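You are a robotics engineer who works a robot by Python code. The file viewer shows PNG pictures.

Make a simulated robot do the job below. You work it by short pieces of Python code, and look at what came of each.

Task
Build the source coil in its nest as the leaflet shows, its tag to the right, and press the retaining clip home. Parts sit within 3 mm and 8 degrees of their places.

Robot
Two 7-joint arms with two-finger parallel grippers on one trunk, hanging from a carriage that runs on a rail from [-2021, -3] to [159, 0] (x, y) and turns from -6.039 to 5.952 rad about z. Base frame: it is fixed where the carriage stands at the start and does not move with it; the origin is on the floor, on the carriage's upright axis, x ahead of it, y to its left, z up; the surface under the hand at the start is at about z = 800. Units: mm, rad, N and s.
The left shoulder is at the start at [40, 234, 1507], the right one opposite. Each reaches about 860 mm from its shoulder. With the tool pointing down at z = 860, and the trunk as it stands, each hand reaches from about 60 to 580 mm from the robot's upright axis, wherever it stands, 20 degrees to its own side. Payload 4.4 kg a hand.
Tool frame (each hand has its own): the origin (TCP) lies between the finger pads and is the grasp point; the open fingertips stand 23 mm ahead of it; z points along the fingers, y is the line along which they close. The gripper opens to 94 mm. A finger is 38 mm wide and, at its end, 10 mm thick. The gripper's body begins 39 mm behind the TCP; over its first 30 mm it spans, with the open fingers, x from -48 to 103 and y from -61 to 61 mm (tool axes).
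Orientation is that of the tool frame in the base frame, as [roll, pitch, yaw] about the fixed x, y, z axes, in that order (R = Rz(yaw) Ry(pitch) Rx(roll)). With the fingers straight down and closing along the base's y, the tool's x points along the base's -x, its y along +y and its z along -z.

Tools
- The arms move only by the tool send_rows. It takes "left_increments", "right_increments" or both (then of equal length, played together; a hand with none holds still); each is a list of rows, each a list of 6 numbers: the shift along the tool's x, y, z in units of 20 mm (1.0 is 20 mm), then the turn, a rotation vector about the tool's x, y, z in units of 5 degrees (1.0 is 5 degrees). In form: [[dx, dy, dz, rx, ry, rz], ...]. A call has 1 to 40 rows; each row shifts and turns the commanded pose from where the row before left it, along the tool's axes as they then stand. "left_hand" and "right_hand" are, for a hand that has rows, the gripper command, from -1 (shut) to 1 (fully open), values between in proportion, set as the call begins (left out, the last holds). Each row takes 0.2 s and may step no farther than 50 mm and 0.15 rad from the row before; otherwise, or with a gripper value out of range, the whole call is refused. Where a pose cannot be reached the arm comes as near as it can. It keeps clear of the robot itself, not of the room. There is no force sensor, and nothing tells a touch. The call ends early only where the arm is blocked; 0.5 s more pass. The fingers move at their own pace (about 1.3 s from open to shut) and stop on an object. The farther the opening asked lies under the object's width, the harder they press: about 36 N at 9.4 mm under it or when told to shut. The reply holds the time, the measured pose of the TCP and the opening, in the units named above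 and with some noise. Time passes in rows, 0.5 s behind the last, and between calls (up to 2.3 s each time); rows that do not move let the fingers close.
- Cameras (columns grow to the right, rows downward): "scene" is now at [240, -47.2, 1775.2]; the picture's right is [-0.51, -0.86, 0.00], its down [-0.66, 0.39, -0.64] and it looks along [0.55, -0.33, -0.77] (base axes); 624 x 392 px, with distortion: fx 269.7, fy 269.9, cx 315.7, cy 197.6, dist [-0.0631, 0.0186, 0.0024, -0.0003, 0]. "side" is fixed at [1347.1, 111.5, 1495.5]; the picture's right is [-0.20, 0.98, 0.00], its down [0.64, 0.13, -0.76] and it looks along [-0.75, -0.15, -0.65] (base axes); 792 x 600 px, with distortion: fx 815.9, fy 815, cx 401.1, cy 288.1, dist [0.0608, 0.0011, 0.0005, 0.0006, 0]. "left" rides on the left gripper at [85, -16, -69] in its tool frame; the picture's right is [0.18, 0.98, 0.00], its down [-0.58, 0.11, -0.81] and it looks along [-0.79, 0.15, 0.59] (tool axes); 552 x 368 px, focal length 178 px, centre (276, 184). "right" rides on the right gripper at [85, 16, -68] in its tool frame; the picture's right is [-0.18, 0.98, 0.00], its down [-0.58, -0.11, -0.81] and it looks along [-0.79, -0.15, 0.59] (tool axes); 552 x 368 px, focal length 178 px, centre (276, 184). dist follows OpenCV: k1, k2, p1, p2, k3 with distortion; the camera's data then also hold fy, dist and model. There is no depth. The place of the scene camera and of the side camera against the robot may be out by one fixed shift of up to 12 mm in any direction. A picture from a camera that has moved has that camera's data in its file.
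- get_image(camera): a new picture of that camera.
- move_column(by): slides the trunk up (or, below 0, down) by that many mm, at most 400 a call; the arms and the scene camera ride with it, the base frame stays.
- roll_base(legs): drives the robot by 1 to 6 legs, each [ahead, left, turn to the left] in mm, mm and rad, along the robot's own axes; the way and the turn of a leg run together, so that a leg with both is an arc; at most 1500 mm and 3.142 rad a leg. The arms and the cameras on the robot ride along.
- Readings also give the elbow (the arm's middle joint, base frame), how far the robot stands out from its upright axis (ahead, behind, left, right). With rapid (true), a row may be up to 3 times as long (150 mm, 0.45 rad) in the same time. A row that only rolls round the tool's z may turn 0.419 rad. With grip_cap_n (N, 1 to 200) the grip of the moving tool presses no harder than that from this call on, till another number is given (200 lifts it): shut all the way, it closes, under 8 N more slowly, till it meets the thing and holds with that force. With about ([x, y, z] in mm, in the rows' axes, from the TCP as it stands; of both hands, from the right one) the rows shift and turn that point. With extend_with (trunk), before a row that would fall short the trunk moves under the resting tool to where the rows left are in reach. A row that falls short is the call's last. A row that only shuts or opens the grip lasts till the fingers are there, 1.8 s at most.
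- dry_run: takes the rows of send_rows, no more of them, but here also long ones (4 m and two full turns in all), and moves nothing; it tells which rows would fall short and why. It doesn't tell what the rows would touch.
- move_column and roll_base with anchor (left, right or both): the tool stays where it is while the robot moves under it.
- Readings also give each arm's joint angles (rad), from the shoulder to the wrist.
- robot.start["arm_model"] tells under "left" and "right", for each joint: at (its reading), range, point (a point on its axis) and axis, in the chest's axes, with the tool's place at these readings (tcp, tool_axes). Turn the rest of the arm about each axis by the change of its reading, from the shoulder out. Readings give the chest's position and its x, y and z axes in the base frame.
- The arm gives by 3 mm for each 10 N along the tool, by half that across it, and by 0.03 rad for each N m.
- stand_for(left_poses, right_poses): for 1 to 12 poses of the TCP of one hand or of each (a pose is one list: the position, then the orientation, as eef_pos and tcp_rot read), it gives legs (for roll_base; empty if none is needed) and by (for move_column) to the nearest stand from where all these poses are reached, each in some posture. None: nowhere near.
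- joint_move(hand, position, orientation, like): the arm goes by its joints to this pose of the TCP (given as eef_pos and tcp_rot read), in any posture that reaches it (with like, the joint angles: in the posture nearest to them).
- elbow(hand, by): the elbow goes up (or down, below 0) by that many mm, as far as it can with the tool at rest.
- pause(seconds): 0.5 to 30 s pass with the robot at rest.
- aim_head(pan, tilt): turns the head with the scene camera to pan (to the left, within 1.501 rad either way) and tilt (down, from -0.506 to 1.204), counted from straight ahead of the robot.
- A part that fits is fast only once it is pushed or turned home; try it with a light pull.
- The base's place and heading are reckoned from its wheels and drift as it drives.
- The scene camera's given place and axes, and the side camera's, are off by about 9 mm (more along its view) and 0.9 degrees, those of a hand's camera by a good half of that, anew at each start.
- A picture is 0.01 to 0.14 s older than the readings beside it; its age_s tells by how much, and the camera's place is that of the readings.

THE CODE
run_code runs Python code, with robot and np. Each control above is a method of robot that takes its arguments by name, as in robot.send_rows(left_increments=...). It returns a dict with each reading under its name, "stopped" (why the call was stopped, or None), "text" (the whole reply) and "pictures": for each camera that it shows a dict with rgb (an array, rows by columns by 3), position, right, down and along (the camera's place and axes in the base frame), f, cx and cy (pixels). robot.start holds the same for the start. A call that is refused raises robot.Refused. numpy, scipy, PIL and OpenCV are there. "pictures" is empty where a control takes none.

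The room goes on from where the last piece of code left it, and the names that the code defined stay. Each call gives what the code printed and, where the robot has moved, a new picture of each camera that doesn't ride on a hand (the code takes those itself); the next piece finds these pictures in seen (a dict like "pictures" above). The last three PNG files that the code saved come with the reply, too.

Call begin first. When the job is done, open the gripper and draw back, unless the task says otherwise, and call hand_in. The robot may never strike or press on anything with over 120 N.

Request:
begin()

```text
The code runs in /workdir/runs/start0.
time: 0.0
left_eef_pos: [558.9, 125.3, 1109.4]
left_tcp_rot: [3.141, -0.001, 3.14]
left_grip_width: 93.8
left_joint angles: [0.524, -0.024, -0.288, 1.384, 0.129, -1.894, 0.304]
left_elbow: [251.7, 216.4, 1197.7]
right_eef_pos: [532.8, -315.5, 1080.0]
right_tcp_rot: [3.141, 0.001, -3.141]
right_grip_width: 94.2
right_joint angles: [0.457, 0.468, -0.387, 1.457, 0.581, -1.735, 0.293]
right_elbow: [217.7, -392.2, 1213.0]
trunk travel left (down, up): [-644.0, 126.0]
robot x, y, heading: [-0.3, -0.7, 0.004]
stands out: [607.0, 94.0, 293.0, 470.0]
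chest position: [-0.7, -0.2, 1506.7]
chest axes: [[1.0, 0.0, 0.0], [0.0, 1.0, 0.0], [0.0, 0.0, 1.0]]
head pan, tilt: [-0.532, 0.873]
at 0 s; pictures: scene, side
```

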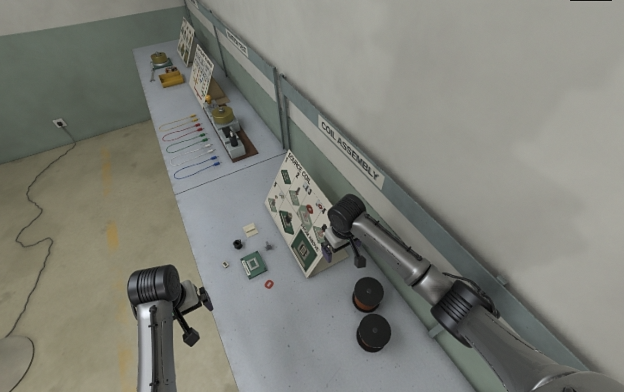

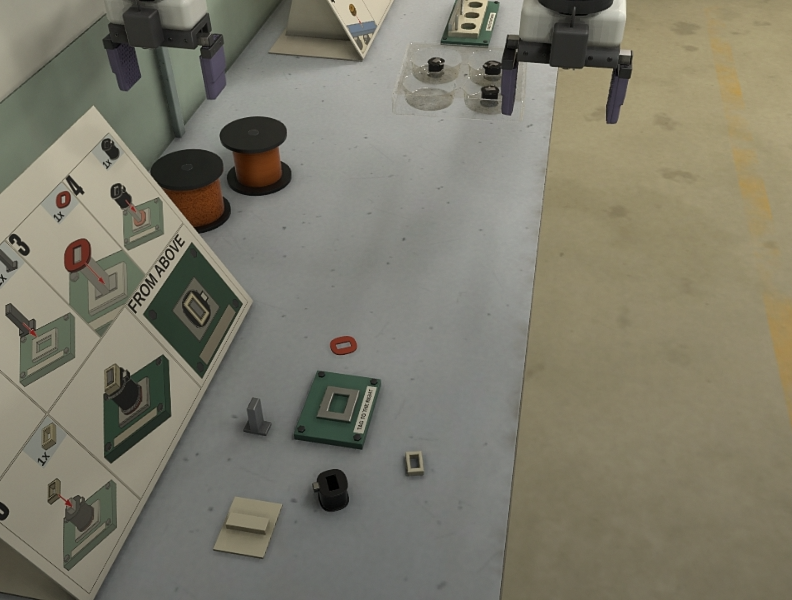

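```python
from PIL import Image
import cv2, json
print(robot.start.keys())
print(robot.start['arm_model'])
def save(p,name,scale=1,crop=None):
    im=p['rgb'] if isinstance(p,dict) else p
    if crop: im=im[crop[1]:crop[3],crop[0]:crop[2]]
    if scale!=1: im=cv2.resize(im,None,fx=scale,fy=scale,interpolation=cv2.INTER_CUBIC)
    Image.fromarray(im).save(name)
P={}
for c in ['scene','side','left','right']:
    r=robot.get_image(camera=c)
    P[c]=r['pictures'][c]
    print(c,{k:v for k,v in P[c].items() if k!='rgb'})
save(P['side'],'a.png',2,(0,90,460,600))
save(P['left'],'b.png',2)
save(P['right'],'c.png',2)
```

```text
dict_keys(['stopped', 'text', 'time', 'left_eef_pos', 'left_tcp_rot', 'left_grip_width', 'left_joint angles', 'left_elbow', 'right_eef_pos', 'right_tcp_rot', 'right_grip_width', 'right_joint angles', 'right_elbow', 'trunk travel left (down, up)', 'robot x, y, heading', 'stands out', 'chest position', 'chest axes', 'head pan, tilt', 'pictures', 'arm_model'])
{'left': {'at': [0.52377, -0.02374, -0.28833, 1.3837, 0.12933, -1.89316, 0.30421], 'range': [[-1.15192, 2.96706], [-0.40143, 2.56563], [-2.56563, 2.56563], [0.03491, 2.51327], [-2.86234, 2.86234], [-2.00713, 2.00713], [-3.00197, 3.00197]], 'point': [[40.0, 161.4, 0.0], [40.0, 234.3, 0.0], [96.2, 231.7, -97.2], [253.1, 216.6, -309.0], [358.0, 187.9, -305.5], [558.4, 125.2, -235.6], [558.3, 125.2, -290.6]], 'axis': [[0.0, -1.0, 0.0], [0.8659, 0.0, 0.5002], [-0.5001, 0.0237, 0.8657], [-0.2576, -0.9585, -0.1225], [-0.9054, 0.2837, -0.3159], [-0.299, -0.9543, -0.0001], [0.0009, -0.0003, 1.0]], 'slides': [False, False, False, False, False, False, False], 'tcp': [558.3, 125.2, -397.6], 'tool_axes': [[-1.0, -0.0006, 0.0009], [-0.0006, 1.0, 0.0003], [-0.0009, 0.0003, -1.0]]}, 'right': {'at': [0.45728, 0.46792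, -0.38816, 1.45735, 0.5805, -1.73486, 0.29252], 'range': [[-1.15192, 2.96706], [-0.40143, 2.56563], [-2.56563, 2.56563], [0.03491, 2.51327], [-2.86234, 2.86234], [-2.00713, 2.00713], [-3.00197, 3.00197]], 'point': [[40.0, -161.4, 0.0], [40.0, -234.4, 0.0], [84.3, -285.0, -90.0], [215.9, -392.7, -291.9], [323.3, -378.3, -300.7], [532.4, -315.3, -264.6], [532.4, -315.3, -319.6]], 'axis': [[0.0, -1.0, 0.0], [-0.8973, 0.0, -0.4414], [0.394, -0.451, -0.8008], [0.1553, -0.8261, 0.5417], [0.9447, 0.2846, 0.1632], [0.2884, -0.9575, 0.0007], [0.0001, -0.0007, -1.0]], 'slides': [False, False, False, False, False, False, False], 'tcp': [532.4, -315.4, -426.6], 'tool_axes': [[-1.0, 0.0, -0.0001], [0.0, 1.0, -0.0007], [0.0001, -0.0007, -1.0]]}}
scene {'position': array([ 240. ,  -47.2, 1775.2]), 'right': array([-0.5075, -0.8617,  0.    ]), 'down': array([-0.6605,  0.389 , -0.6422]), 'along': array([ 0.5533, -0.3259, -0.7666]), 'f': 269.7, 'cx': 315.7, 'cy': 197.6, 'fy': 269.9, 'dist': array([-0.0631,  0.0186,  0.0024, -0.0003,  0.    ]), 'model': 'radial', 'age_s': 0.017}
side {'position': array([1347.1,  111.5, 1495.5]), 'right': array([-0.1982,  0.9802,  0.    ]), 'down': array([ 0.6359,  0.1286, -0.761 ]), 'along': array([-0.7459, -0.1508, -0.6488]), 'f': 815.9, 'cx': 401.1, 'cy': 288.1, 'fy': 815.0, 'dist': array([0.0608, 0.0011, 0.0005, 0.0006, 0.    ]), 'model': 'radial', 'age_s': 0.045}
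left {'position': array([ 474. ,  108.9, 1177.9]), 'right': array([-0.1845,  0.9828,  0.0011]), 'down': array([0.5819, 0.1084, 0.806 ]), 'along': array([ 0.792 ,  0.1494, -0.5919]), 'f': 178.3, 'cx': 276.0, 'cy': 184.0, 'age_s': 0.026}
right {'position': array([ 447.5, -298.9, 1149.3]), 'right': array([1.838e-01, 9.830e-01, 1.000e-04]), 'down': array([ 0.5812, -0.1087,  0.8064]), 'along': array([ 0.7928, -0.1482, -0.5912]), 'f': 178.3, 'cx': 276.0, 'cy': 184.0, 'age_s': 0.044}
at 0 s; pictures: a.png, b.png, c.png
```

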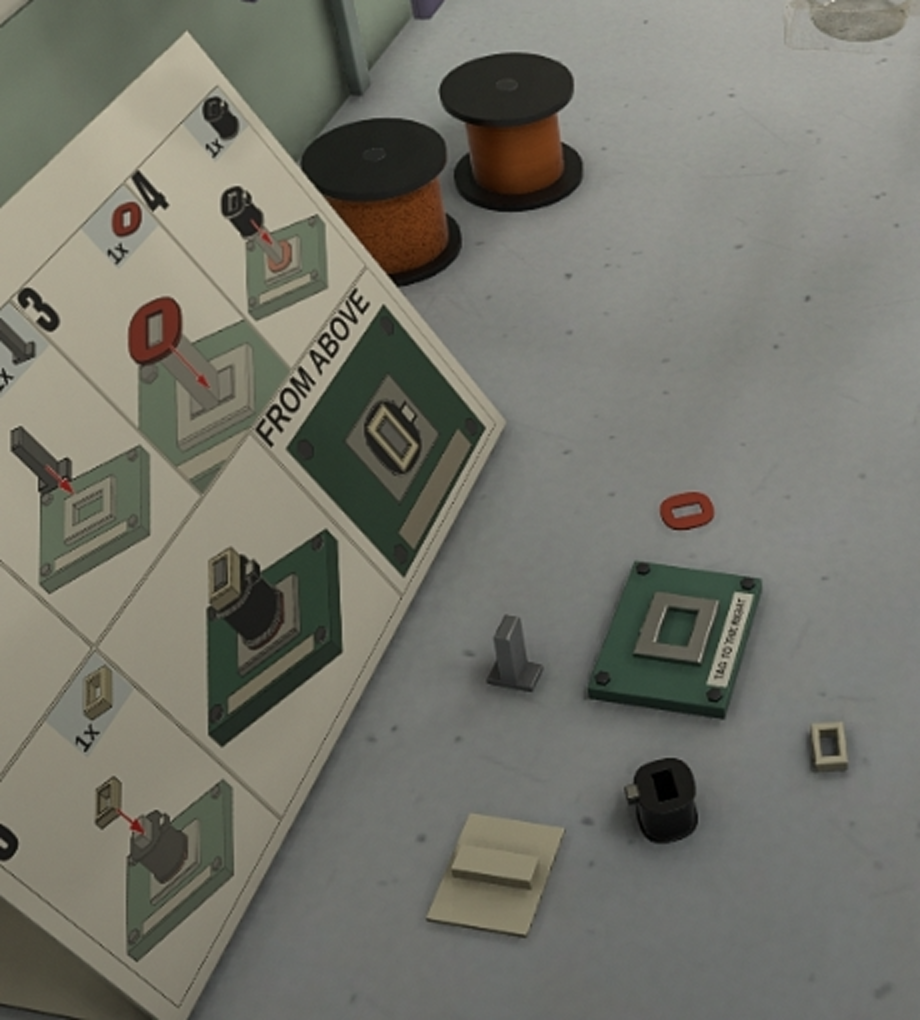

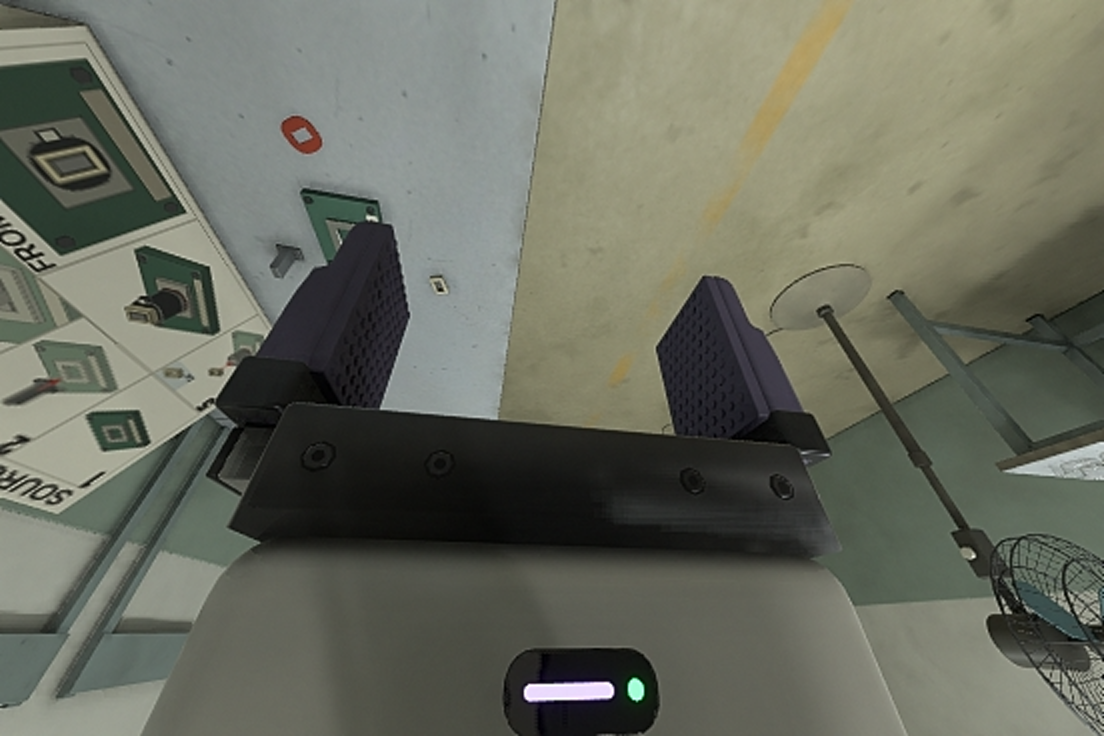

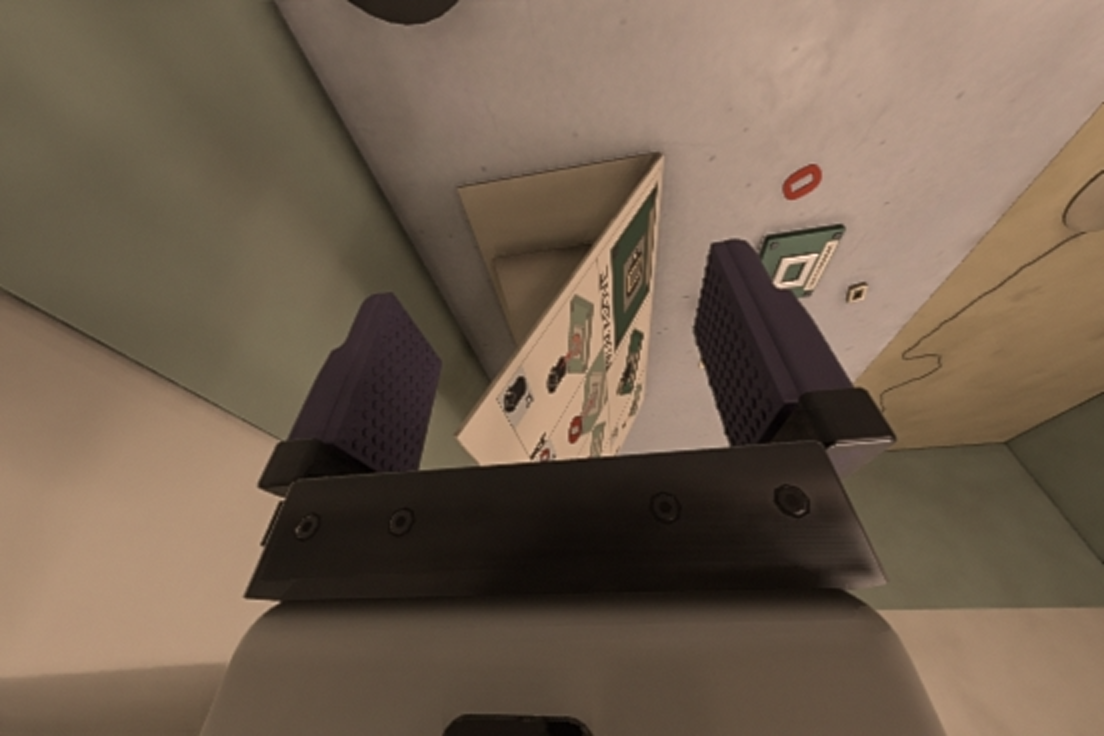

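```python
from scipy.spatial.transform import Rotation as Rot
np.set_printoptions(precision=2,suppress=True,linewidth=150)
def camR(p): return np.array([p['right'],p['down'],p['along']],float)
def ray(p,uv):
    uv=np.array(uv,float).reshape(-1,2)
    K=np.array([[p['f'],0,p['cx']],[0,p.get('fy',p['f']),p['cy']],[0,0,1.]])
    d=np.array(p.get('dist',np.zeros(5)),float)
    n=cv2.undistortPoints(uv.reshape(-1,1,2),K,d).reshape(-1,2)
    v=np.c_[n,np.ones(len(n))]@camR(p)
    return v/np.linalg.norm(v,axis=1,keepdims=True)
def onz(p,uv,z):
    v=ray(p,uv); o=np.array(p['position'],float)
    return np.squeeze(o+v*((z-o[2])/v[:,2])[:,None])
def proj(p,X):
    X=np.array(X,float).reshape(-1,3)
    c=(X-np.array(p['position']))@camR(p).T
    K=np.array([[p['f'],0,p['cx']],[0,p.get('fy',p['f']),p['cy']],[0,0,1.]])
    d=np.array(p.get('dist',np.zeros(5)),float)
    uv,_=cv2.projectPoints(c,np.zeros(3),np.zeros(3),K,d)
    return np.squeeze(uv)
def tri(obs):
    A=np.zeros((3,3));b=np.zeros(3)
    for p,uv in obs:
        v=ray(p,uv)[0];M=np.eye(3)-np.outer(v,v);A+=M;b+=M@np.array(p['position'])
    X=np.linalg.solve(A,b)
    return X,[np.round(proj(p,X)-np.array(uv),1) for p,uv in obs]
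print('washer',tri([(P['side'],(343.5,345)),(P['scene'],(269,284.5)),(P['left'],(151,67)),(P['right'],(401,91))]))
print('clip',tri([(P['side'],(414.5,462)),(P['scene'],(225.5,264.5)),(P['left'],(219.5,142.5)),(P['right'],(428.5,146.5))]))
for n,uv in dict(washer=(343.5,345),clip=(414.5,464),core=(257,429),coil=(333,500),pad=(248,528),nest=(338,410),leafR=(252,302),leafL=(94,600),spool1=(259,178),spool2=(196,215),edge1=(500,598),edge2=(550,130)).items():
    print(n,onz(P['side'],uv,800))
print('leaf top R',tri([(P['side'],(94,106)),(P['right'],(228,218))]))
print('leaf top L',tri([(P['scene'],(289,150)),(P['left'],(28,256))]))
save(P['scene'],'a.png',4,(200,140,400,320))
```

```text
washer (array([662.18, -96.51, 799.8 ]), [array([ 1.6, -1.8]), array([0.6, 1.5]), array([1.5, 3.7]), array([-2.5,  0.9])])
clip (array([821.79,  19.89, 804.63]), [array([ 0.3, -1.6]), array([-0.2,  1.1]), array([0.4, 1.6]), array([-2.2,  0.1])])
washer [665.82 -97.57 800.  ]
clip [822.96  19.82 800.  ]
core [ 810.67 -157.1   800.  ]
coil [882.55 -52.15 800.  ]
pad [ 929.38 -124.73  800.  ]
nest [767.23 -77.6  800.  ]
leafR [ 612.52 -232.63  800.  ]
leafL [1024.82 -234.64  800.  ]
spool1 [ 332.12 -319.41  800.  ]
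spool2 [ 445.25 -376.82  800.  ]
edge1 [952.72 122.77 800.  ]
edge2 [ 93.05 114.87 800.  ]
leaf top R (array([ 613.09, -381.58, 1062.97]), [array([-1.6, -1.3]), array([ 1.4, -1.4])])
leaf top L (array([1018.3 , -384.4 , 1066.35]), [array([0.8, 0.5]), array([1.5, 1. ])])
at 0 s; pictures: a.png
```

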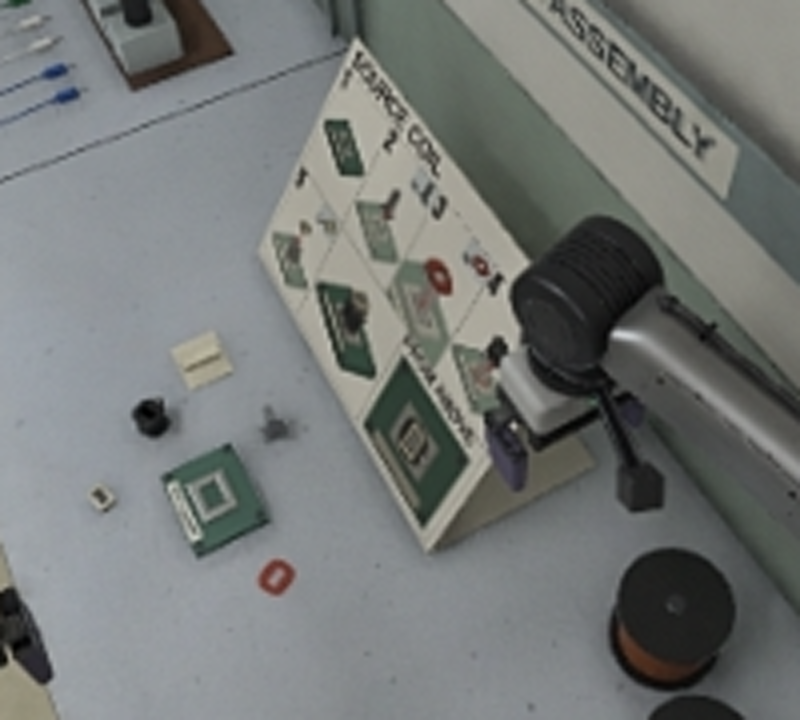

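```python
def rect(p,O,U,V,w,h,res):
    # O origin (top-left), U right unit, V down unit, w,h mm, res mm/px
    xs=(np.arange(int(w/res))+.5)*res; ys=(np.arange(int(h/res))+.5)*res
    X=np.array(O,float)[None,None]+xs[None,:,None]*np.array(U,float)+ys[:,None,None]*np.array(V,float)
    uv=proj(p,X.reshape(-1,3)).reshape(len(ys),len(xs),2).astype(np.float32)
    return cv2.remap(p['rgb'],uv[...,0],uv[...,1],cv2.INTER_CUBIC)
V=np.array([0,149,-264.]);V/=np.linalg.norm(V)
save(rect(P['side'],(1030,-385,1068),(-1,0,0),V,430,320,0.35),'a.png')
save(rect(P['side'],(980,-220,803),(-1,0,0),(0,1,0),360,280,0.3),'b.png')
r=robot.get_image(camera='left'); print(r['text'])
poses=[[x,y,z,np.pi,0,np.pi] for x,y in [(662,-97),(822,20),(811,-157),(883,-52),(767,-78)] for z in (825,900)]
for h in ('left','right'):
    r=robot.stand_for(**{h+'_poses':poses}); print(r['text'])
```

```text
taken
legs: [[156.2, 0.2, 0.0], [0.0, 0.0, -1.047]]
by: -300.0
legs: [[148.8, 0.2, 0.0], [0.0, 0.0, 1.047]]
by: -300.0
at 0 s; pictures: scene, side, a.png, b.png
```

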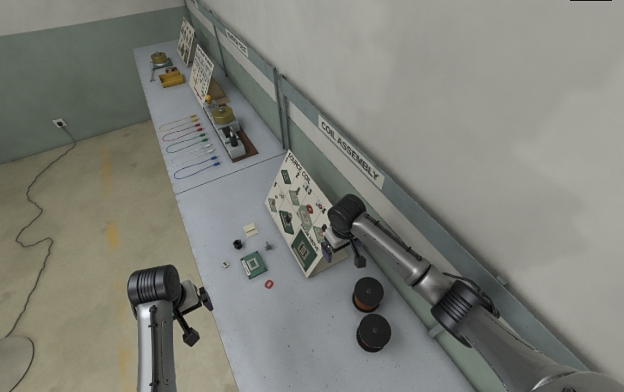

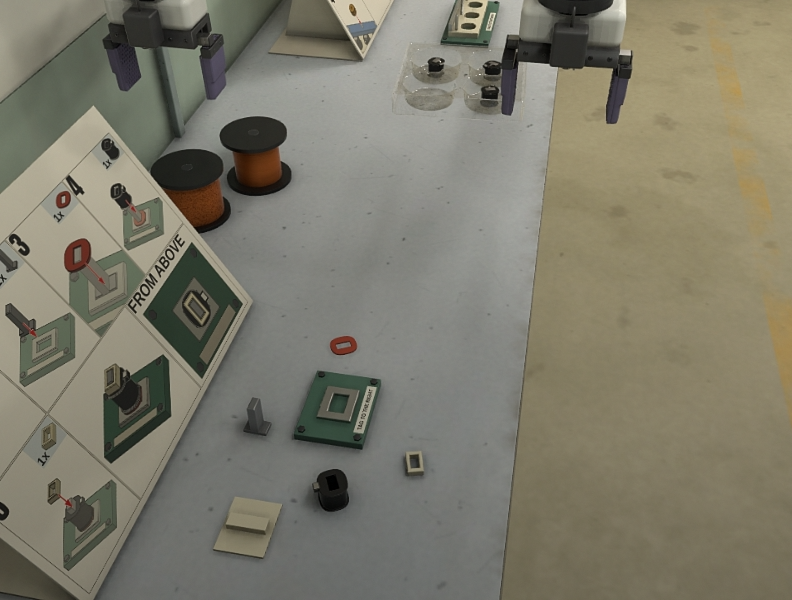

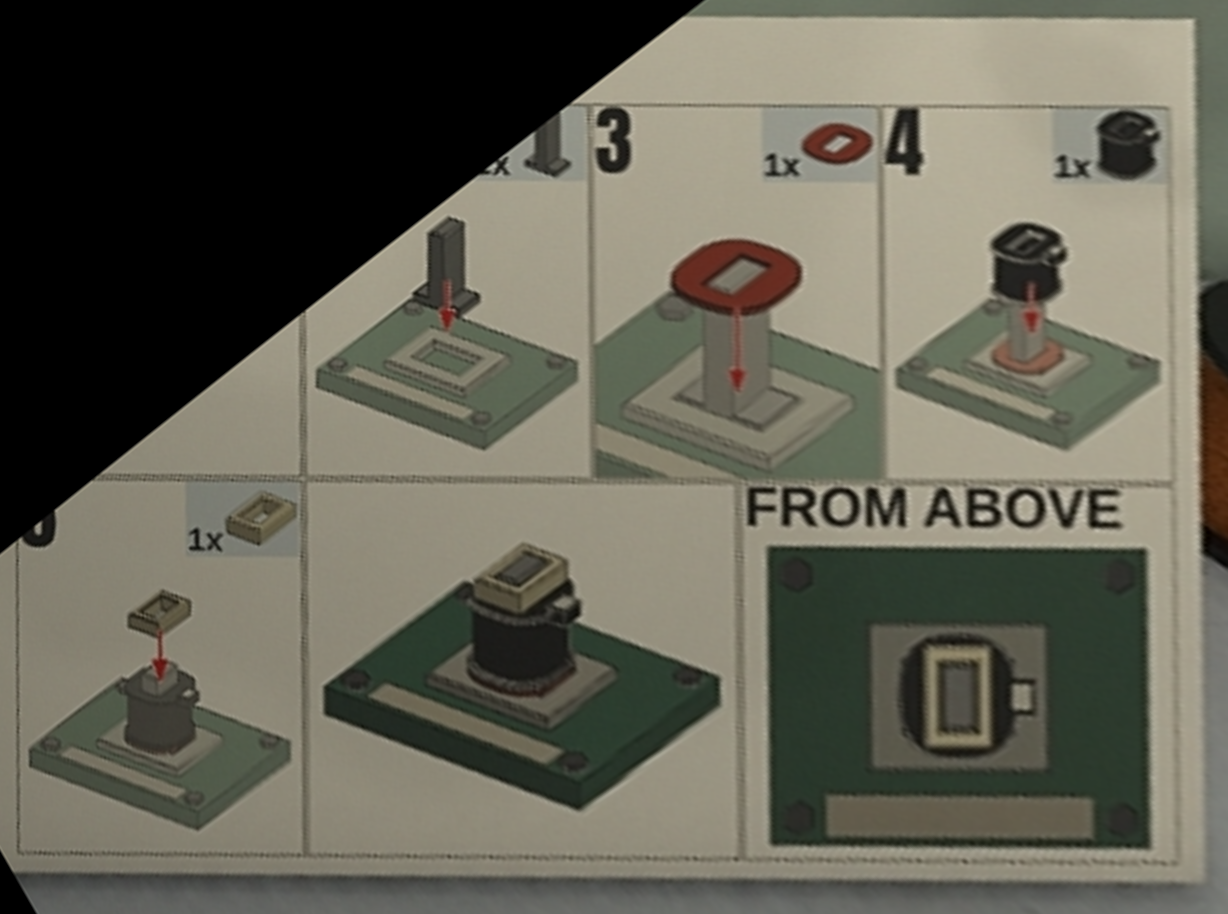

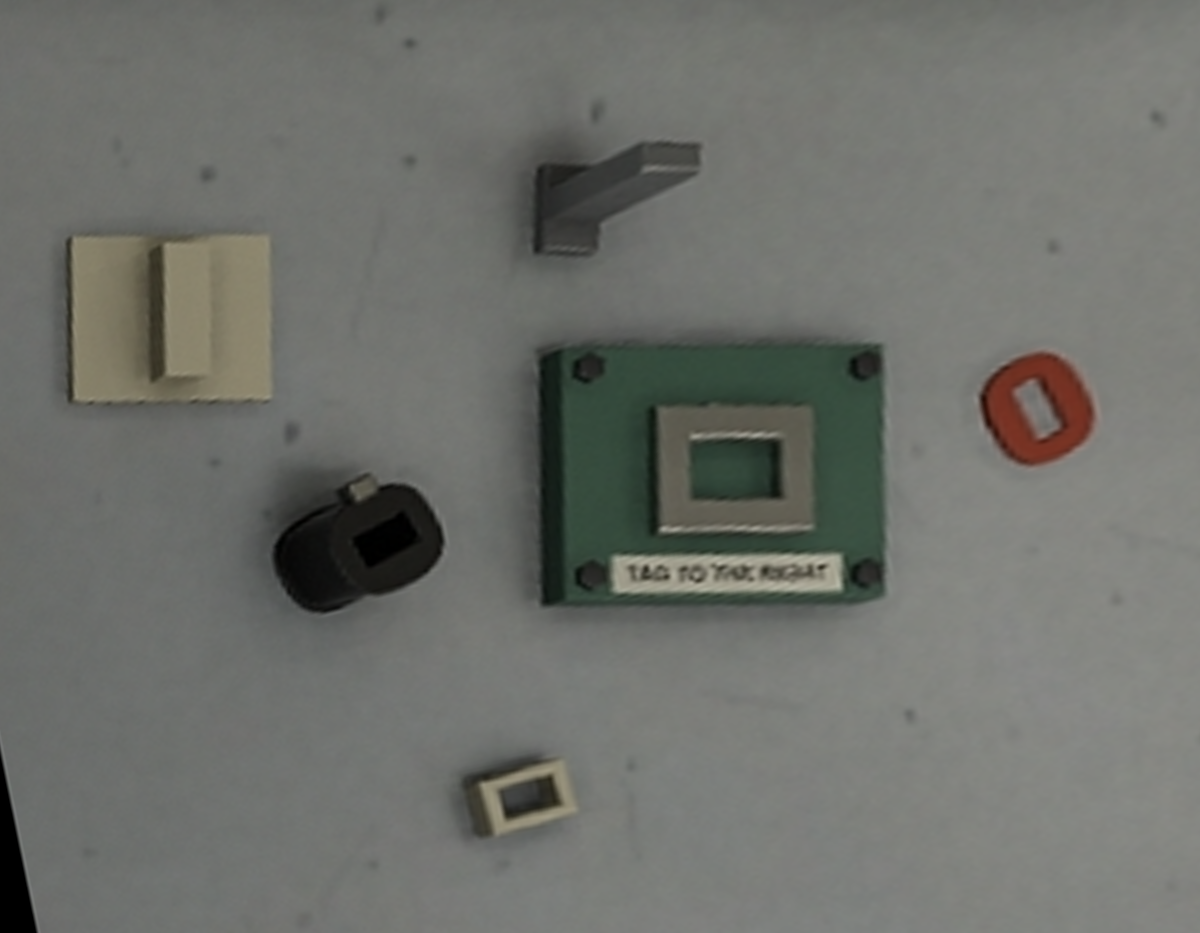

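```python
print(onz(P['right'],[(137,0),(190,100),(220,150)],800))
print(onz(P['side'],[(180,138),(280,10)],800))
print('spool top',tri([(P['side'],(253,133)),(P['scene'],(373.5,329))]),tri([(P['side'],(187,167)),(P['scene'],(368.5,291))]))
def Rm(rpy): return Rot.from_euler('xyz',rpy).as_matrix()
def down(yawdeg):
    # tool pointing down; yawdeg = direction of the tool's x (camera side) in base
    return Rm([np.pi,0,np.radians(yawdeg)])
S={'last':robot.start}
def pose(h,r=None):
    r=r or S['last']
    return np.array(r[h+'_eef_pos'],float),Rm(r[h+'_tcp_rot'])
def mkrows(p0,R0,p1,R1,step=20,astep=0.1,n=None):
    rv=Rot.from_matrix(R0.T@R1).as_rotvec()
    if n is None: n=int(max(1,np.ceil(np.linalg.norm(p1-p0)/step),np.ceil(np.linalg.norm(rv)/astep)))
    rows=[];R=R0.copy();d=(p1-p0)/n
    for i in range(n):
        rows.append(list(R.T@d/20)+list(np.degrees(rv/n)/5))
        R=R@Rot.from_rotvec(rv/n).as_matrix()
    return [[float(x) for x in r] for r in rows]
rs=[robot.pause(seconds=0.5) for i in range(6)]
for r in rs: print(r['left_eef_pos'],r['left_tcp_rot'],r['left_grip_width'],r['left_joint angles'])
S['last']=rs[-1]
p0,R0=pose('right')
print(robot.dry_run(right_increments=mkrows(p0,R0,np.array([360,-90,1230.]),down(200)))['text'])
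```

```text
[[ 459.7  -495.79  800.  ]
 [ 602.28 -504.32  800.  ]
 [ 740.18 -503.42  800.  ]]
[[ 242.69 -487.11  800.  ]
 [-310.44 -491.    800.  ]]
spool top (array([ 337.11, -314.71,  881.67]), [array([1.6, 0.4]), array([ 0.5, -0.6])]) (array([ 442.26, -375.28,  879.43]), [array([1.4, 0.5]), array([ 0.4, -0.4])])
[558.8, 125.4, 1109.4] [3.141, -0.003, 3.14] 93.8 [0.524, -0.024, -0.288, 1.384, 0.129, -1.894, 0.304]
[558.8, 125.4, 1109.4] [3.141, -0.003, 3.14] 93.8 [0.524, -0.024, -0.288, 1.384, 0.129, -1.894, 0.304]
[558.9, 125.3, 1109.4] [3.141, -0.001, 3.14] 93.8 [0.524, -0.024, -0.288, 1.384, 0.129, -1.894, 0.304]
[558.9, 125.3, 1109.4] [3.141, -0.001, 3.14] 93.8 [0.524, -0.024, -0.288, 1.384, 0.129, -1.894, 0.304]
[558.8, 125.3, 1109.4] [3.141, -0.003, 3.14] 93.8 [0.524, -0.024, -0.288, 1.384, 0.129, -1.894, 0.304]
[558.9, 125.3, 1109.4] [3.141, -0.001, 3.14] 93.8 [0.524, -0.024, -0.288, 1.384, 0.129, -1.894, 0.304]
every row is in reach
at 3 s; pictures: scene, side
```

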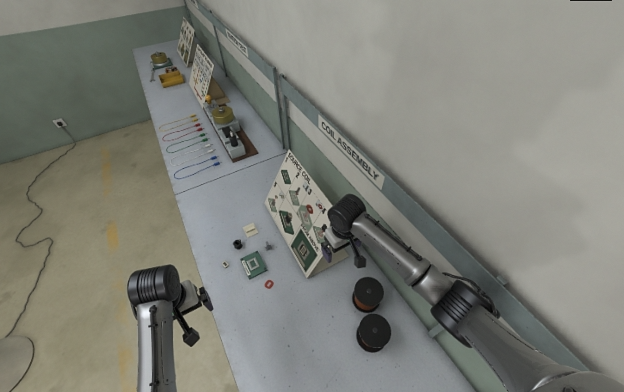

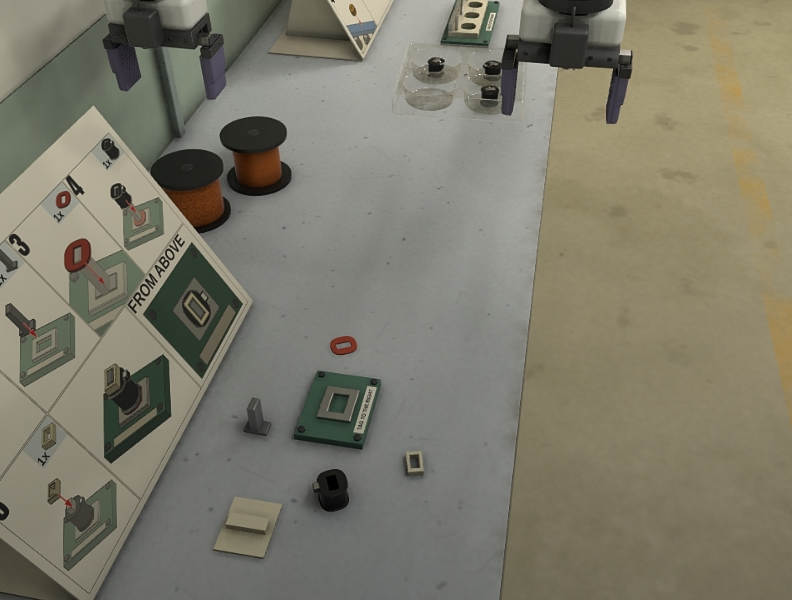

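```python
CMD={}
def show(r):
    print('t',r['time'],'stopped',r['stopped'])
    for h in ('left','right'):
        print(' ',h,r[h+'_eef_pos'],r[h+'_tcp_rot'],'w',r[h+'_grip_width'],'elbow',r[h+'_elbow'],'q',r[h+'_joint angles'])
    print('  base',r['robot x, y, heading'],'out',r['stands out'],'chest',r['chest position'])
def go(h,p1,R1=None,step=20,astep=0.1,n=None,settle=0,**kw):
    p0,R0=CMD.get(h) or pose(h)
    p1=np.array(p1,float); R1=R0 if R1 is None else R1
    rows=mkrows(p0,R0,p1,R1,step,astep,n)+[[0.]*6]*settle
    for i in range(0,len(rows),40):
        r=robot.send_rows(**{h+'_increments':rows[i:i+40]},**kw)
        S['last']=r
        if r['stopped']:
            print('STOPPED',r['stopped']); CMD.pop(h,None); return r
    CMD[h]=(p1,R1)
    return r
r=go('right',[500,-260,1200]); show(r)
r=go('right',[340,-60,1220],down(215)); show(r)
print(r['text'])
```

```text
STOPPED stopped in row 7 (right hand): the arm was blocked; the commanded pose is now the measured one
t 5.5 stopped stopped in row 7 (right hand): the arm was blocked; the commanded pose is now the measured one
  left [559.3, 125.1, 1109.1] [3.141, -0.001, 3.14] w 93.8 elbow [251.7, 216.4, 1197.7] q [0.524, -0.024, -0.288, 1.382, 0.129, -1.892, 0.304]
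  right [508.5, -271.5, 1158.3] [3.14, 0.001, -3.14] w 94.2 elbow [225.5, -403.4, 1226.5] q [0.494, 0.501, -0.44, 1.721, 0.681, -1.941, 0.49]
  base [-0.1, -0.7, 0.004] out [607.0, 94.0, 293.0, 483.0] chest [-0.4, -0.4, 1506.8]
STOPPED stopped in row 4 (right hand): the arm was blocked; the commanded pose is now the measured one
t 7.3 stopped stopped in row 4 (right hand): the arm was blocked; the commanded pose is now the measured one
  left [559.2, 125.0, 1109.0] [3.141, -0.001, 3.14] w 93.8 elbow [254.0, 217.3, 1199.4] q [0.524, -0.023, -0.288, 1.381, 0.129, -1.888, 0.304]
  right [486.2, -239.7, 1165.2] [3.133, -0.004, -3.067] w 94.2 elbow [221.3, -401.2, 1226.7] q [0.489, 0.504, -0.51, 1.813, 0.719, -1.962, 0.539]
  base [-0.2, -0.7, 0.004] out [607.0, 94.0, 293.0, 483.0] chest [0.2, 0.4, 1507.0]
time: 7.3
left_eef_pos: [559.2, 125.0, 1109.0]
left_tcp_rot: [3.141, -0.001, 3.14]
left_grip_width: 93.8
left_joint angles: [0.524, -0.023, -0.288, 1.381, 0.129, -1.888, 0.304]
left_elbow: [254.0, 217.3, 1199.4]
right_eef_pos: [486.2, -239.7, 1165.2]
right_tcp_rot: [3.133, -0.004, -3.067]
right_grip_width: 94.2
right_joint angles: [0.489, 0.504, -0.51, 1.813, 0.719, -1.962, 0.539]
right_elbow: [221.3, -401.2, 1226.7]
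right joints allow a turn about the tool's z of: [2.443, -3.84]
trunk travel left (down, up): [-645.0, 125.0]
robot x, y, heading: [-0.2, -0.7, 0.004]
stands out: [607.0, 94.0, 293.0, 483.0]
chest position: [0.2, 0.4, 1507.0]
chest axes: [[1.0, -0.0001, 0.0001], [0.0001, 1.0, -0.0003], [-0.0001, 0.0003, 1.0]]
head pan, tilt: [-0.532, 0.873]
stopped in row 4 (right hand): the arm was blocked; the commanded pose is now the measured one
at 7 s; pictures: scene, side
```

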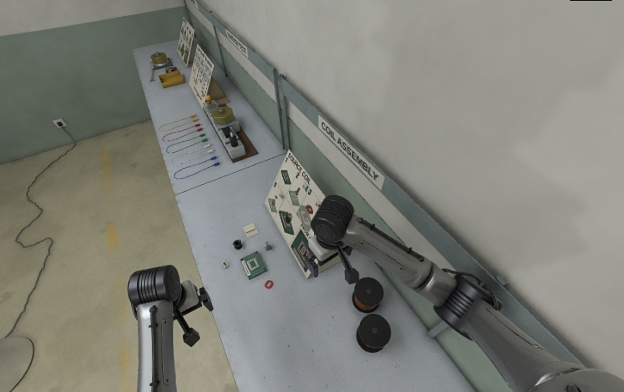

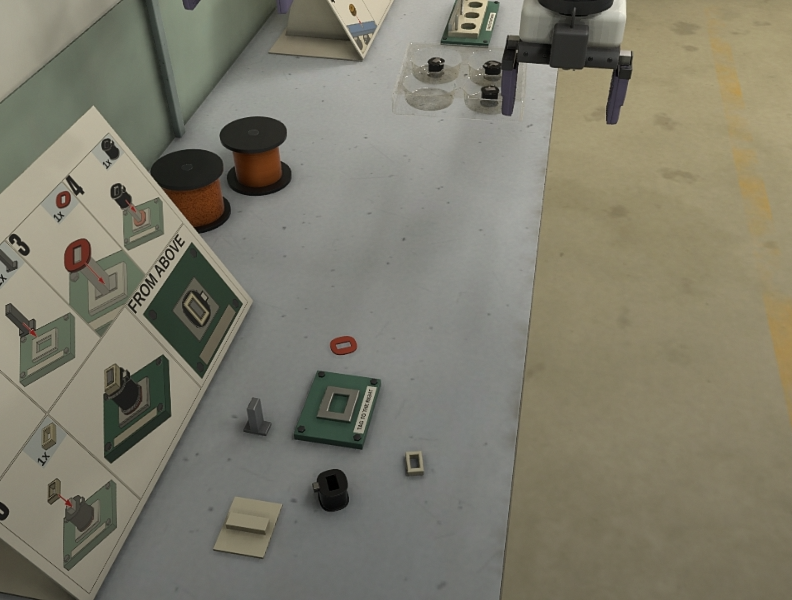

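```python
class Stop(Exception): pass
def go(h,p1,R1=None,step=20,astep=0.1,n=None,settle=0,**kw):
    p0,R0=CMD.get(h) or pose(h)
    p1=np.array(p1,float); R1=R0 if R1 is None else R1
    rows=mkrows(p0,R0,p1,R1,step,astep,n)+[[0.]*6]*settle
    for i in range(0,len(rows),40):
        r=robot.send_rows(**{h+'_increments':rows[i:i+40]},**kw)
        S['last']=r
        if r['stopped']:
            CMD.pop(h,None); show(r); raise Stop(r['stopped'])
    CMD[h]=(p1,R1)
    return r
AM=robot.start['arm_model']
def fk(h,q):
    m=AM[h];R=np.eye(3);t=np.zeros(3);pts=[]
    for i in range(7):
        p=np.array(m['point'][i]);a=np.array(m['axis'][i]);a=a/np.linalg.norm(a)
        pts.append(R@p+t)
        Ri=Rot.from_rotvec(a*(q[i]-m['at'][i])).as_matrix()
        t=R@(p-Ri@p)+t;R=R@Ri
    return np.array(pts),R@np.array(m['tcp'])+t,R@np.array(m['tool_axes']).T
def Rz(a): return Rot.from_euler('z',a).as_matrix()
print('fan',onz(P['left'],(410,148),0))
r=robot.roll_base(legs=[[0,0,0.45]]);S['last']=r;CMD.clear();show(r)
for q in ([0.489,0.504,-0.51,1.813,0.719,-1.962,0.539],[0.8,-0.1,-0.6,1.9,0.5,-1.8,0.3],[0.8,-0.2,-0.7,1.8,0.6,-1.8,0.3],[0.9,-0.15,-0.9,1.9,0.8,-1.8,0.3],[0.9,-0.15,-0.7,2.1,0.6,-1.7,0.3]):
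    pts,t,R=fk('right',q)
    W=lambda x:Rz(-0.785)@x+np.array([159,0,1257])
    print(q,'elbow',pts[3],W(pts[3]),'wrist',pts[5],W(pts[5]),'tcp',t,W(t),'z',R[:,2],'x',R[:,0])
```

```text
fan [1311.32 1462.31    0.  ]
t 9.1 stopped None
  left [450.6, 353.6, 1109.8] [-3.141, 0.0, -2.696] w 93.8 elbow [134.7, 302.3, 1199.8] q [0.522, -0.024, -0.288, 1.381, 0.129, -1.888, 0.304]
  right [541.9, -5.7, 1164.6] [3.132, -0.004, -2.622] w 94.2 elbow [372.1, -268.0, 1225.5] q [0.49, 0.504, -0.51, 1.812, 0.719, -1.962, 0.539]
  base [1.5, 0.5, 0.44] out [607.0, 94.0, 293.0, 483.0] chest [0.1, 0.6, 1507.1]
[0.489, 0.504, -0.51, 1.813, 0.719, -1.962, 0.539] elbow [ 221.61 -401.84 -283.17] [  31.73 -440.9   973.83] wrist [ 487.04 -240.53 -181.04] [ 333.51 -514.4  1075.96] tcp [ 486.1  -239.21 -343.03] [ 333.79 -512.8   913.97] z [-0.01  0.01 -1.  ] x [-1.   -0.08  0.  ]
[0.8, -0.1, -0.6, 1.9, 0.5, -1.8, 0.3] elbow [ 324.01 -179.41 -239.84] [ 261.39 -355.93 1017.16] wrist [440.11  -8.25  13.41] [ 464.5  -316.92 1270.41] tcp [ 513.18   73.72 -105.69] [ 574.13 -310.58 1151.31] z [ 0.45  0.51 -0.74] x [-0.61 -0.43 -0.67]
[0.8, -0.2, -0.7, 1.8, 0.6, -1.8, 0.3] elbow [ 317.07 -140.22 -235.73] [ 284.18 -323.31 1021.27] wrist [429.46  55.74   0.66] [ 502.19 -264.12 1257.66] tcp [ 472.01  145.42 -127.37] [ 595.68 -230.76 1129.63] z [ 0.26  0.55 -0.79] x [-0.59 -0.56 -0.59]
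[0.9, -0.15, -0.9, 1.9, 0.8, -1.8, 0.3] elbow [ 339.26 -154.18 -212.63] [ 290.02 -348.86 1044.37] wrist [374.46  80.9   11.89] [ 481.07 -207.45 1268.89] tcp [ 401.08  168.33 -121.87] [ 561.7  -164.42 1135.13] z [ 0.16  0.54 -0.83] x [-0.36 -0.75 -0.56]
[0.9, -0.15, -0.7, 2.1, 0.6, -1.7, 0.3] elbow [ 342.55 -158.48 -209.53] [ 289.3  -354.23 1047.47] wrist [354.93  10.01  70.4 ] [ 417.15 -243.79 1327.4 ] tcp [426.84 128.46 -13.52] [ 551.74 -210.83 1243.48] z [ 0.44  0.73 -0.52] x [-0.28 -0.44 -0.86]
at 9 s; pictures: scene, side
```

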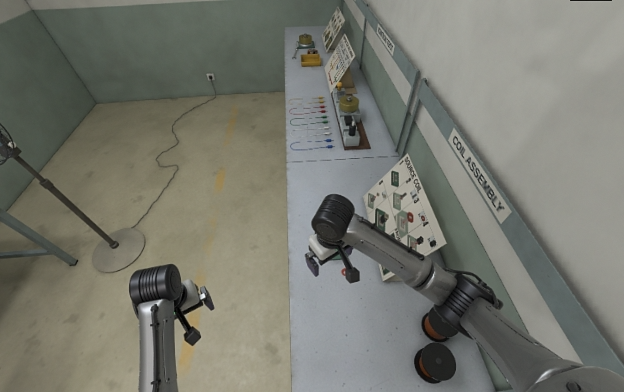

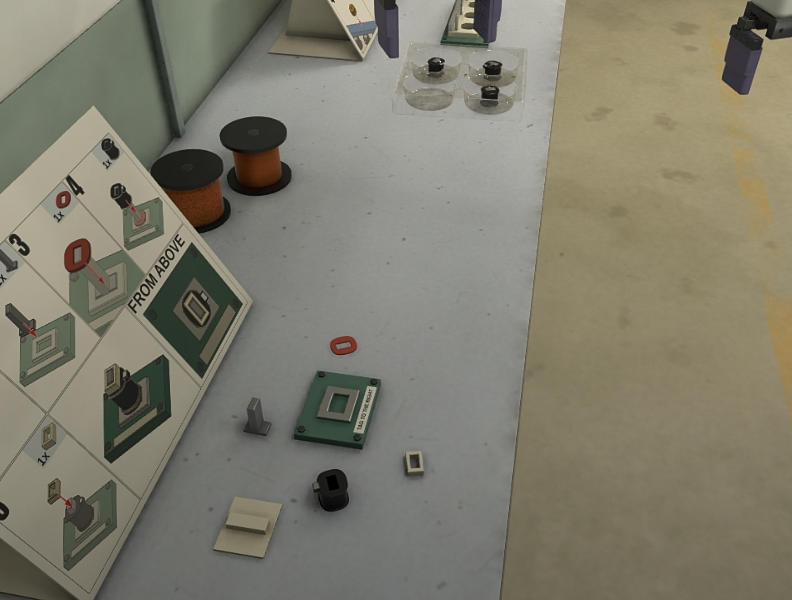

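```python
for q in ([-0.7,0.05,-0.15,2.4,0,0,0],[-0.7,0.08,-0.25,2.4,0,0.3,0],[-0.6,0.08,-0.25,2.4,0,0.5,0]):
    pts,t,R=fk('right',q)
    W=lambda x:Rz(-0.785)@x+np.array([159,0,1257])
    print(q,'elbow',pts[3],W(pts[3]),'wrist',pts[5],W(pts[5]),'tcp',t,W(t),'z',R[:,2],'x',R[:,0])
# left arm reach check at heading -45 with simple IK
from scipy.optimize import least_squares
def ik(h,p,R,chest,heading,q0):
    lo,hi=np.array(AM[h]['range']).T
    def f(q):
        pts,t,Rt=fk(h,q)
        return np.r_[Rz(heading)@t+chest-p,200*Rot.from_matrix((Rz(heading)@Rt).T@R).as_rotvec(),0.5*(q-q0)]
    s=least_squares(f,np.clip(q0,lo+.01,hi-.01),bounds=(lo,hi))
    pts,t,Rt=fk(h,s.x)
    return s.x,np.linalg.norm(s.fun[:6]),Rz(heading)@pts[3]+chest
q0=np.array([0.524,0.4,-0.288,1.384,0.129,-1.5,0.304])
for n,p,y in [('core',(811,-157,845),180),('nest',(767,-78,850),90),('nest',(767,-78,850),180),('nest',(767,-78,930),90),('coil',(883,-52,830),160),('coil',(883,-52,830),70),('clip',(822,20,824),160),('washer',(664,-97,824),115)]:
    print(n,y,ik('left',np.array(p),down(y),np.array([159,0,1257]),-0.785,q0))
```

```text
[-0.7, 0.05, -0.15, 2.4, 0, 0, 0] elbow [-177.45 -248.41 -306.14] [-142.11  -50.3   950.86] wrist [ 145.91 -201.23 -295.1 ] [ 119.98 -245.48  961.9 ] tcp [ 304.99 -178.91 -274.18] [ 248.29 -342.14  982.82] z [0.98 0.14 0.13] x [ 0.12  0.08 -0.99]
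[-0.7, 0.08, -0.25, 2.4, 0, 0.3, 0] elbow [-177.7  -256.58 -305.48] [-148.06  -55.9   951.52] wrist [ 139.77 -179.19 -293.95] [ 131.22 -225.55  963.05] tcp [ 284.24 -150.4  -226.55] [ 253.77 -307.3  1030.45] z [0.89 0.18 0.42] x [ 0.38  0.19 -0.9 ]
[-0.6, 0.08, -0.25, 2.4, 0, 0.5, 0] elbow [-146.11 -256.58 -325.69] [-125.71  -78.22  931.31] wrist [ 168.62 -179.19 -282.52] [ 151.62 -245.94  974.48] tcp [ 287.71 -157.05 -174.95] [ 251.52 -314.45 1082.05] z [0.74 0.14 0.66] x [ 0.63  0.22 -0.74]
core 180 (array([ 0.53,  0.24, -0.01,  1.28,  0.22, -1.81,  0.73]), np.float64(0.0006777318010228498), array([564.91,  52.93, 958.48]))
nest 90 (array([ 0.34,  0.65, -0.34,  1.63,  0.72, -1.74, -0.48]), np.float64(0.0014242284561332384), array([598.78, 200.64, 979.95]))
nest 180 (array([ 0.29,  0.28,  0.1 ,  1.63,  0.25, -1.94,  0.7 ]), np.float64(0.0009531419183744439), array([521.28, 118.05, 921.62]))
nest 90 (array([ 0.41,  0.69, -0.28,  1.76,  0.8 , -1.93, -0.42]), np.float64(0.0013620037554961256), array([618.75, 198.11, 998.44]))
coil 160 (array([ 0.51,  0.48, -0.02,  1.15,  0.43, -1.69,  0.26]), np.float64(0.0006399987379195206), array([608.06, 124.88, 981.42]))
coil 70 (array([ 0.55,  0.65, -0.34,  1.15,  0.72, -1.58, -1.14]), np.float64(0.0027986624038501477), array([ 636.76,  162.22, 1012.01]))
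clip 160 (array([ 0.2 ,  0.52,  0.12,  1.51,  0.49, -1.78,  0.3 ]), np.float64(0.0009141402407410055), array([554.04, 203.36, 946.5 ]))
washer 115 (array([ 0.17,  0.5 , -0.33,  1.84,  0.55, -1.81,  0.08]), np.float64(0.0009159363261792704), array([535.01, 199.07, 934.12]))
at 9 s; pictures: none, as the robot has not moved
```

```python
def rpy(R): return [float(x) for x in Rot.from_matrix(R).as_euler('xyz')]
def jm(h,q):
    r=S['last'];C=np.array(r['chest axes']).T;c=np.array(r['chest position'])
    pts,t,R=fk(h,q)
    # check the joint-space path
    qa=np.array(r[h+'_joint angles'])
    for s in np.linspace(0,1,6):
        pp,tt,_=fk(h,qa+s*(np.array(q)-qa)); print('  ',C@pp[3]+c,C@pp[5]+c,C@tt+c)
    u,_,vt=np.linalg.svd(C@R)
    r=robot.joint_move(hand=h,position=[float(x) for x in C@t+c],orientation=rpy(u@vt),like=[float(x) for x in q])
    S['last']=r;CMD.pop(h,None);show(r)
    if r['stopped']: raise Stop(r['stopped'])
jm('right',[-0.75,0.08,-0.25,2.35,0,0.5,0])
```

```text
[ 373.27 -266.71 1224.15] [ 543.61   -6.99 1326.29] [ 542.24   -6.23 1164.3 ]
   [ 296.97 -272.41 1176.3 ] [ 472.64  -10.17 1261.57] [ 500.06   55.25 1115.93]
   [ 208.89 -282.76 1149.18] [ 397.6   -24.46 1216.77] [ 456.23   88.02 1116.  ]
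   [ 115.02 -295.11 1145.94] [ 323.08  -47.01 1191.33] [ 413.62   81.42 1151.95]
   [  22.02 -306.49 1167.6 ] [ 252.52  -75.16 1183.79] [ 365.7    38.08 1208.47]
   [ -63.46 -313.94 1212.9 ] [ 188.35 -106.41 1192.32] [ 302.47  -25.54 1274.05]
Traceback (most recent call last):
  File "code8", line 14, in <module>
    jm('right',[-0.75,0.08,-0.25,2.35,0,0.5,0])
    ~~^^^^^^^^^^^^^^^^^^^^^^^^^^^^^^^^^^^^^^^^^
  File "code8", line 11, in jm
    r=robot.joint_move(hand=h,position=[float(x) for x in C@t+c],orientation=rpy(u@vt),like=[float(x) for x in q])
Refused: it found no way there; nothing moved
at 9 s; pictures: scene, side
```

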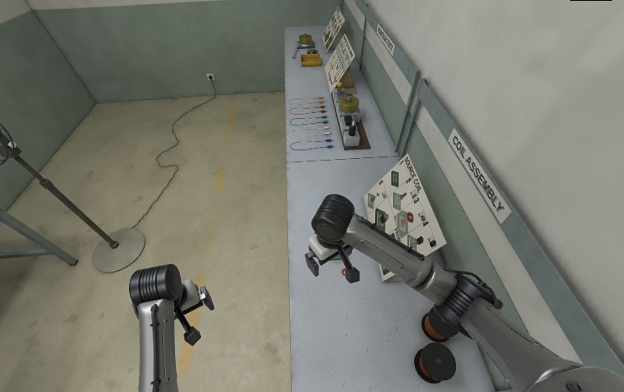

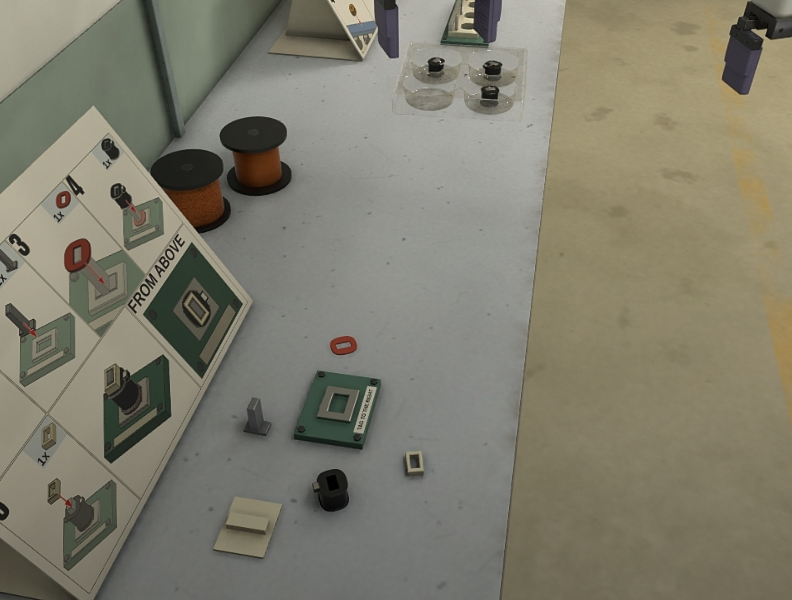

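```python
jm('right',[0.15,0.2,-0.3,1.9,0.3,-0.5,0.2])
jm('right',[-0.65,0.1,-0.25,2.25,0,0.3,0])
```

```text
[ 373.27 -266.71 1224.15] [ 543.61   -6.99 1326.29] [ 542.24   -6.23 1164.3 ]
   [ 350.94 -255.61 1204.43] [ 527.08   -0.81 1309.12] [ 550.25   42.15 1154.65]
   [ 326.33 -245.07 1186.6 ] [ 510.35    3.5  1292.68] [ 558.47   82.48 1159.68]
   [ 299.7  -235.06 1170.91] [ 493.46    6.03 1276.91] [ 565.27  111.11 1176.69]
   [ 271.34 -225.51 1157.61] [ 476.44    6.87 1261.73] [ 568.68  125.91 1202.03]
   [ 241.56 -216.35 1146.89] [ 459.25    6.09 1247.08] [ 566.47  126.54 1231.67]
t 11.5 stopped None
  left [450.5, 353.8, 1109.8] [-3.141, -0.002, -2.696] w 93.8 elbow [134.7, 302.3, 1199.8] q [0.522, -0.024, -0.288, 1.379, 0.129, -1.887, 0.304]
  right [567.3, 126.0, 1231.2] [1.958, 1.31, 2.789] w 94.2 elbow [408.5, -316.3, 1274.2] q [0.646, 0.719, -1.145, 1.895, -0.571, -0.641, 1.724]
  base [1.5, 0.4, 0.44] out [611.0, 94.0, 293.0, 537.0] chest [0.1, 0.6, 1507.5]
   [ 406.7  -314.66 1275.35] [ 460.12    6.62 1246.45] [ 567.58  126.81 1230.56]
   [ 343.7  -304.22 1213.72] [ 399.2    17.92 1221.19] [ 478.88  157.95 1204.25]
   [ 261.08 -301.17 1169.44] [ 346.95   12.41 1204.14] [ 411.59  160.96 1204.38]
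   [ 165.34 -303.   1149.09] [ 302.39   -9.02 1190.37] [ 371.87  135.29 1214.73]
   [  64.62 -306.35 1156.42] [ 260.53  -45.45 1177.85] [ 351.78   81.14 1221.37]
   [ -32.31 -307.44 1191.96] [ 215.24  -95.04 1169.2 ] [ 334.64    1.45 1220.96]
Traceback (most recent call last):
  File "code9", line 3, in <module>
    jm('right',[-0.65,0.1,-0.25,2.25,0,0.3,0])
    ~~^^^^^^^^^^^^^^^^^^^^^^^^^^^^^^^^^^^^^^^^
  File "code8", line 11, in jm
    r=robot.joint_move(hand=h,position=[float(x) for x in C@t+c],orientation=rpy(u@vt),like=[float(x) for x in q])
Refused: it found no way there; nothing moved
at 12 s; pictures: scene, side
```

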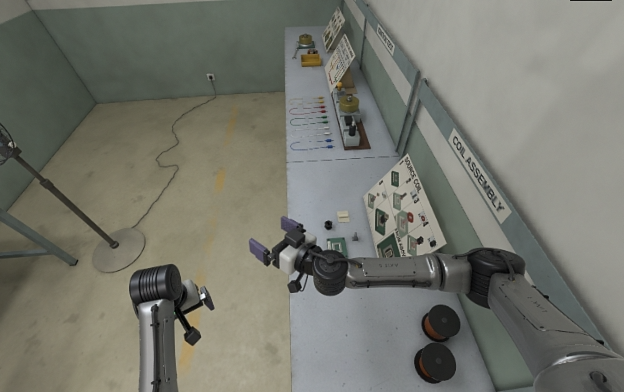

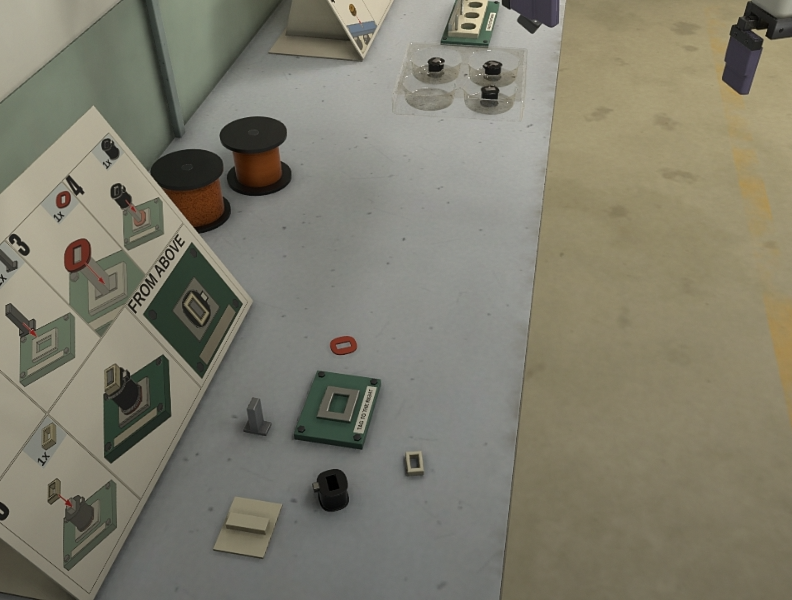

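```python
def do(r):
    S['last']=r;show(r)
    if r['stopped']: raise Stop(r['stopped'])
    return r
do(robot.roll_base(legs=[[0,0,0.55]]));CMD.clear()
r=robot.elbow(hand='right',by=-200);S['last']=r;show(r)
def T(r=None):
    r=r or S['last'];return np.array(r['chest axes']).T,np.array(r['chest position'])
C,c=T();print(C.T@(np.array(r['right_elbow'])-c),C.T@(np.array(r['right_eef_pos'])-c))
```

```text
t 13.3 stopped None
  left [197.0, 537.4, 1109.4] [-3.14, 0.0, -2.144] w 93.8 elbow [-46.0, 330.6, 1199.9] q [0.522, -0.023, -0.288, 1.381, 0.131, -1.887, 0.304]
  right [414.7, 406.7, 1231.3] [1.957, 1.31, -2.944] w 94.2 elbow [509.3, -53.4, 1274.0] q [0.644, 0.717, -1.143, 1.897, -0.571, -0.642, 1.724]
  base [-0.7, -2.1, 0.999] out [611.0, 94.0, 293.0, 536.0] chest [-0.3, 0.8, 1507.5]
t 15.7 stopped None
  left [196.3, 537.2, 1109.8] [3.141, -0.002, -2.144] w 93.8 elbow [-46.0, 330.6, 1199.9] q [0.524, -0.024, -0.288, 1.381, 0.129, -1.888, 0.304]
  right [416.5, 405.0, 1232.9] [1.961, 1.311, -2.94] w 94.2 elbow [274.3, -42.3, 1141.8] q [0.117, 0.061, -0.175, 1.897, 0.459, -0.562, -0.096]
  base [-0.7, -2.1, 0.999] out [611.0, 94.0, 293.0, 308.0] chest [0.3, 0.4, 1507.0]
[ 112.53 -253.36 -365.29] [ 565.54 -130.55 -274.18]
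at 16 s; pictures: scene, side
```

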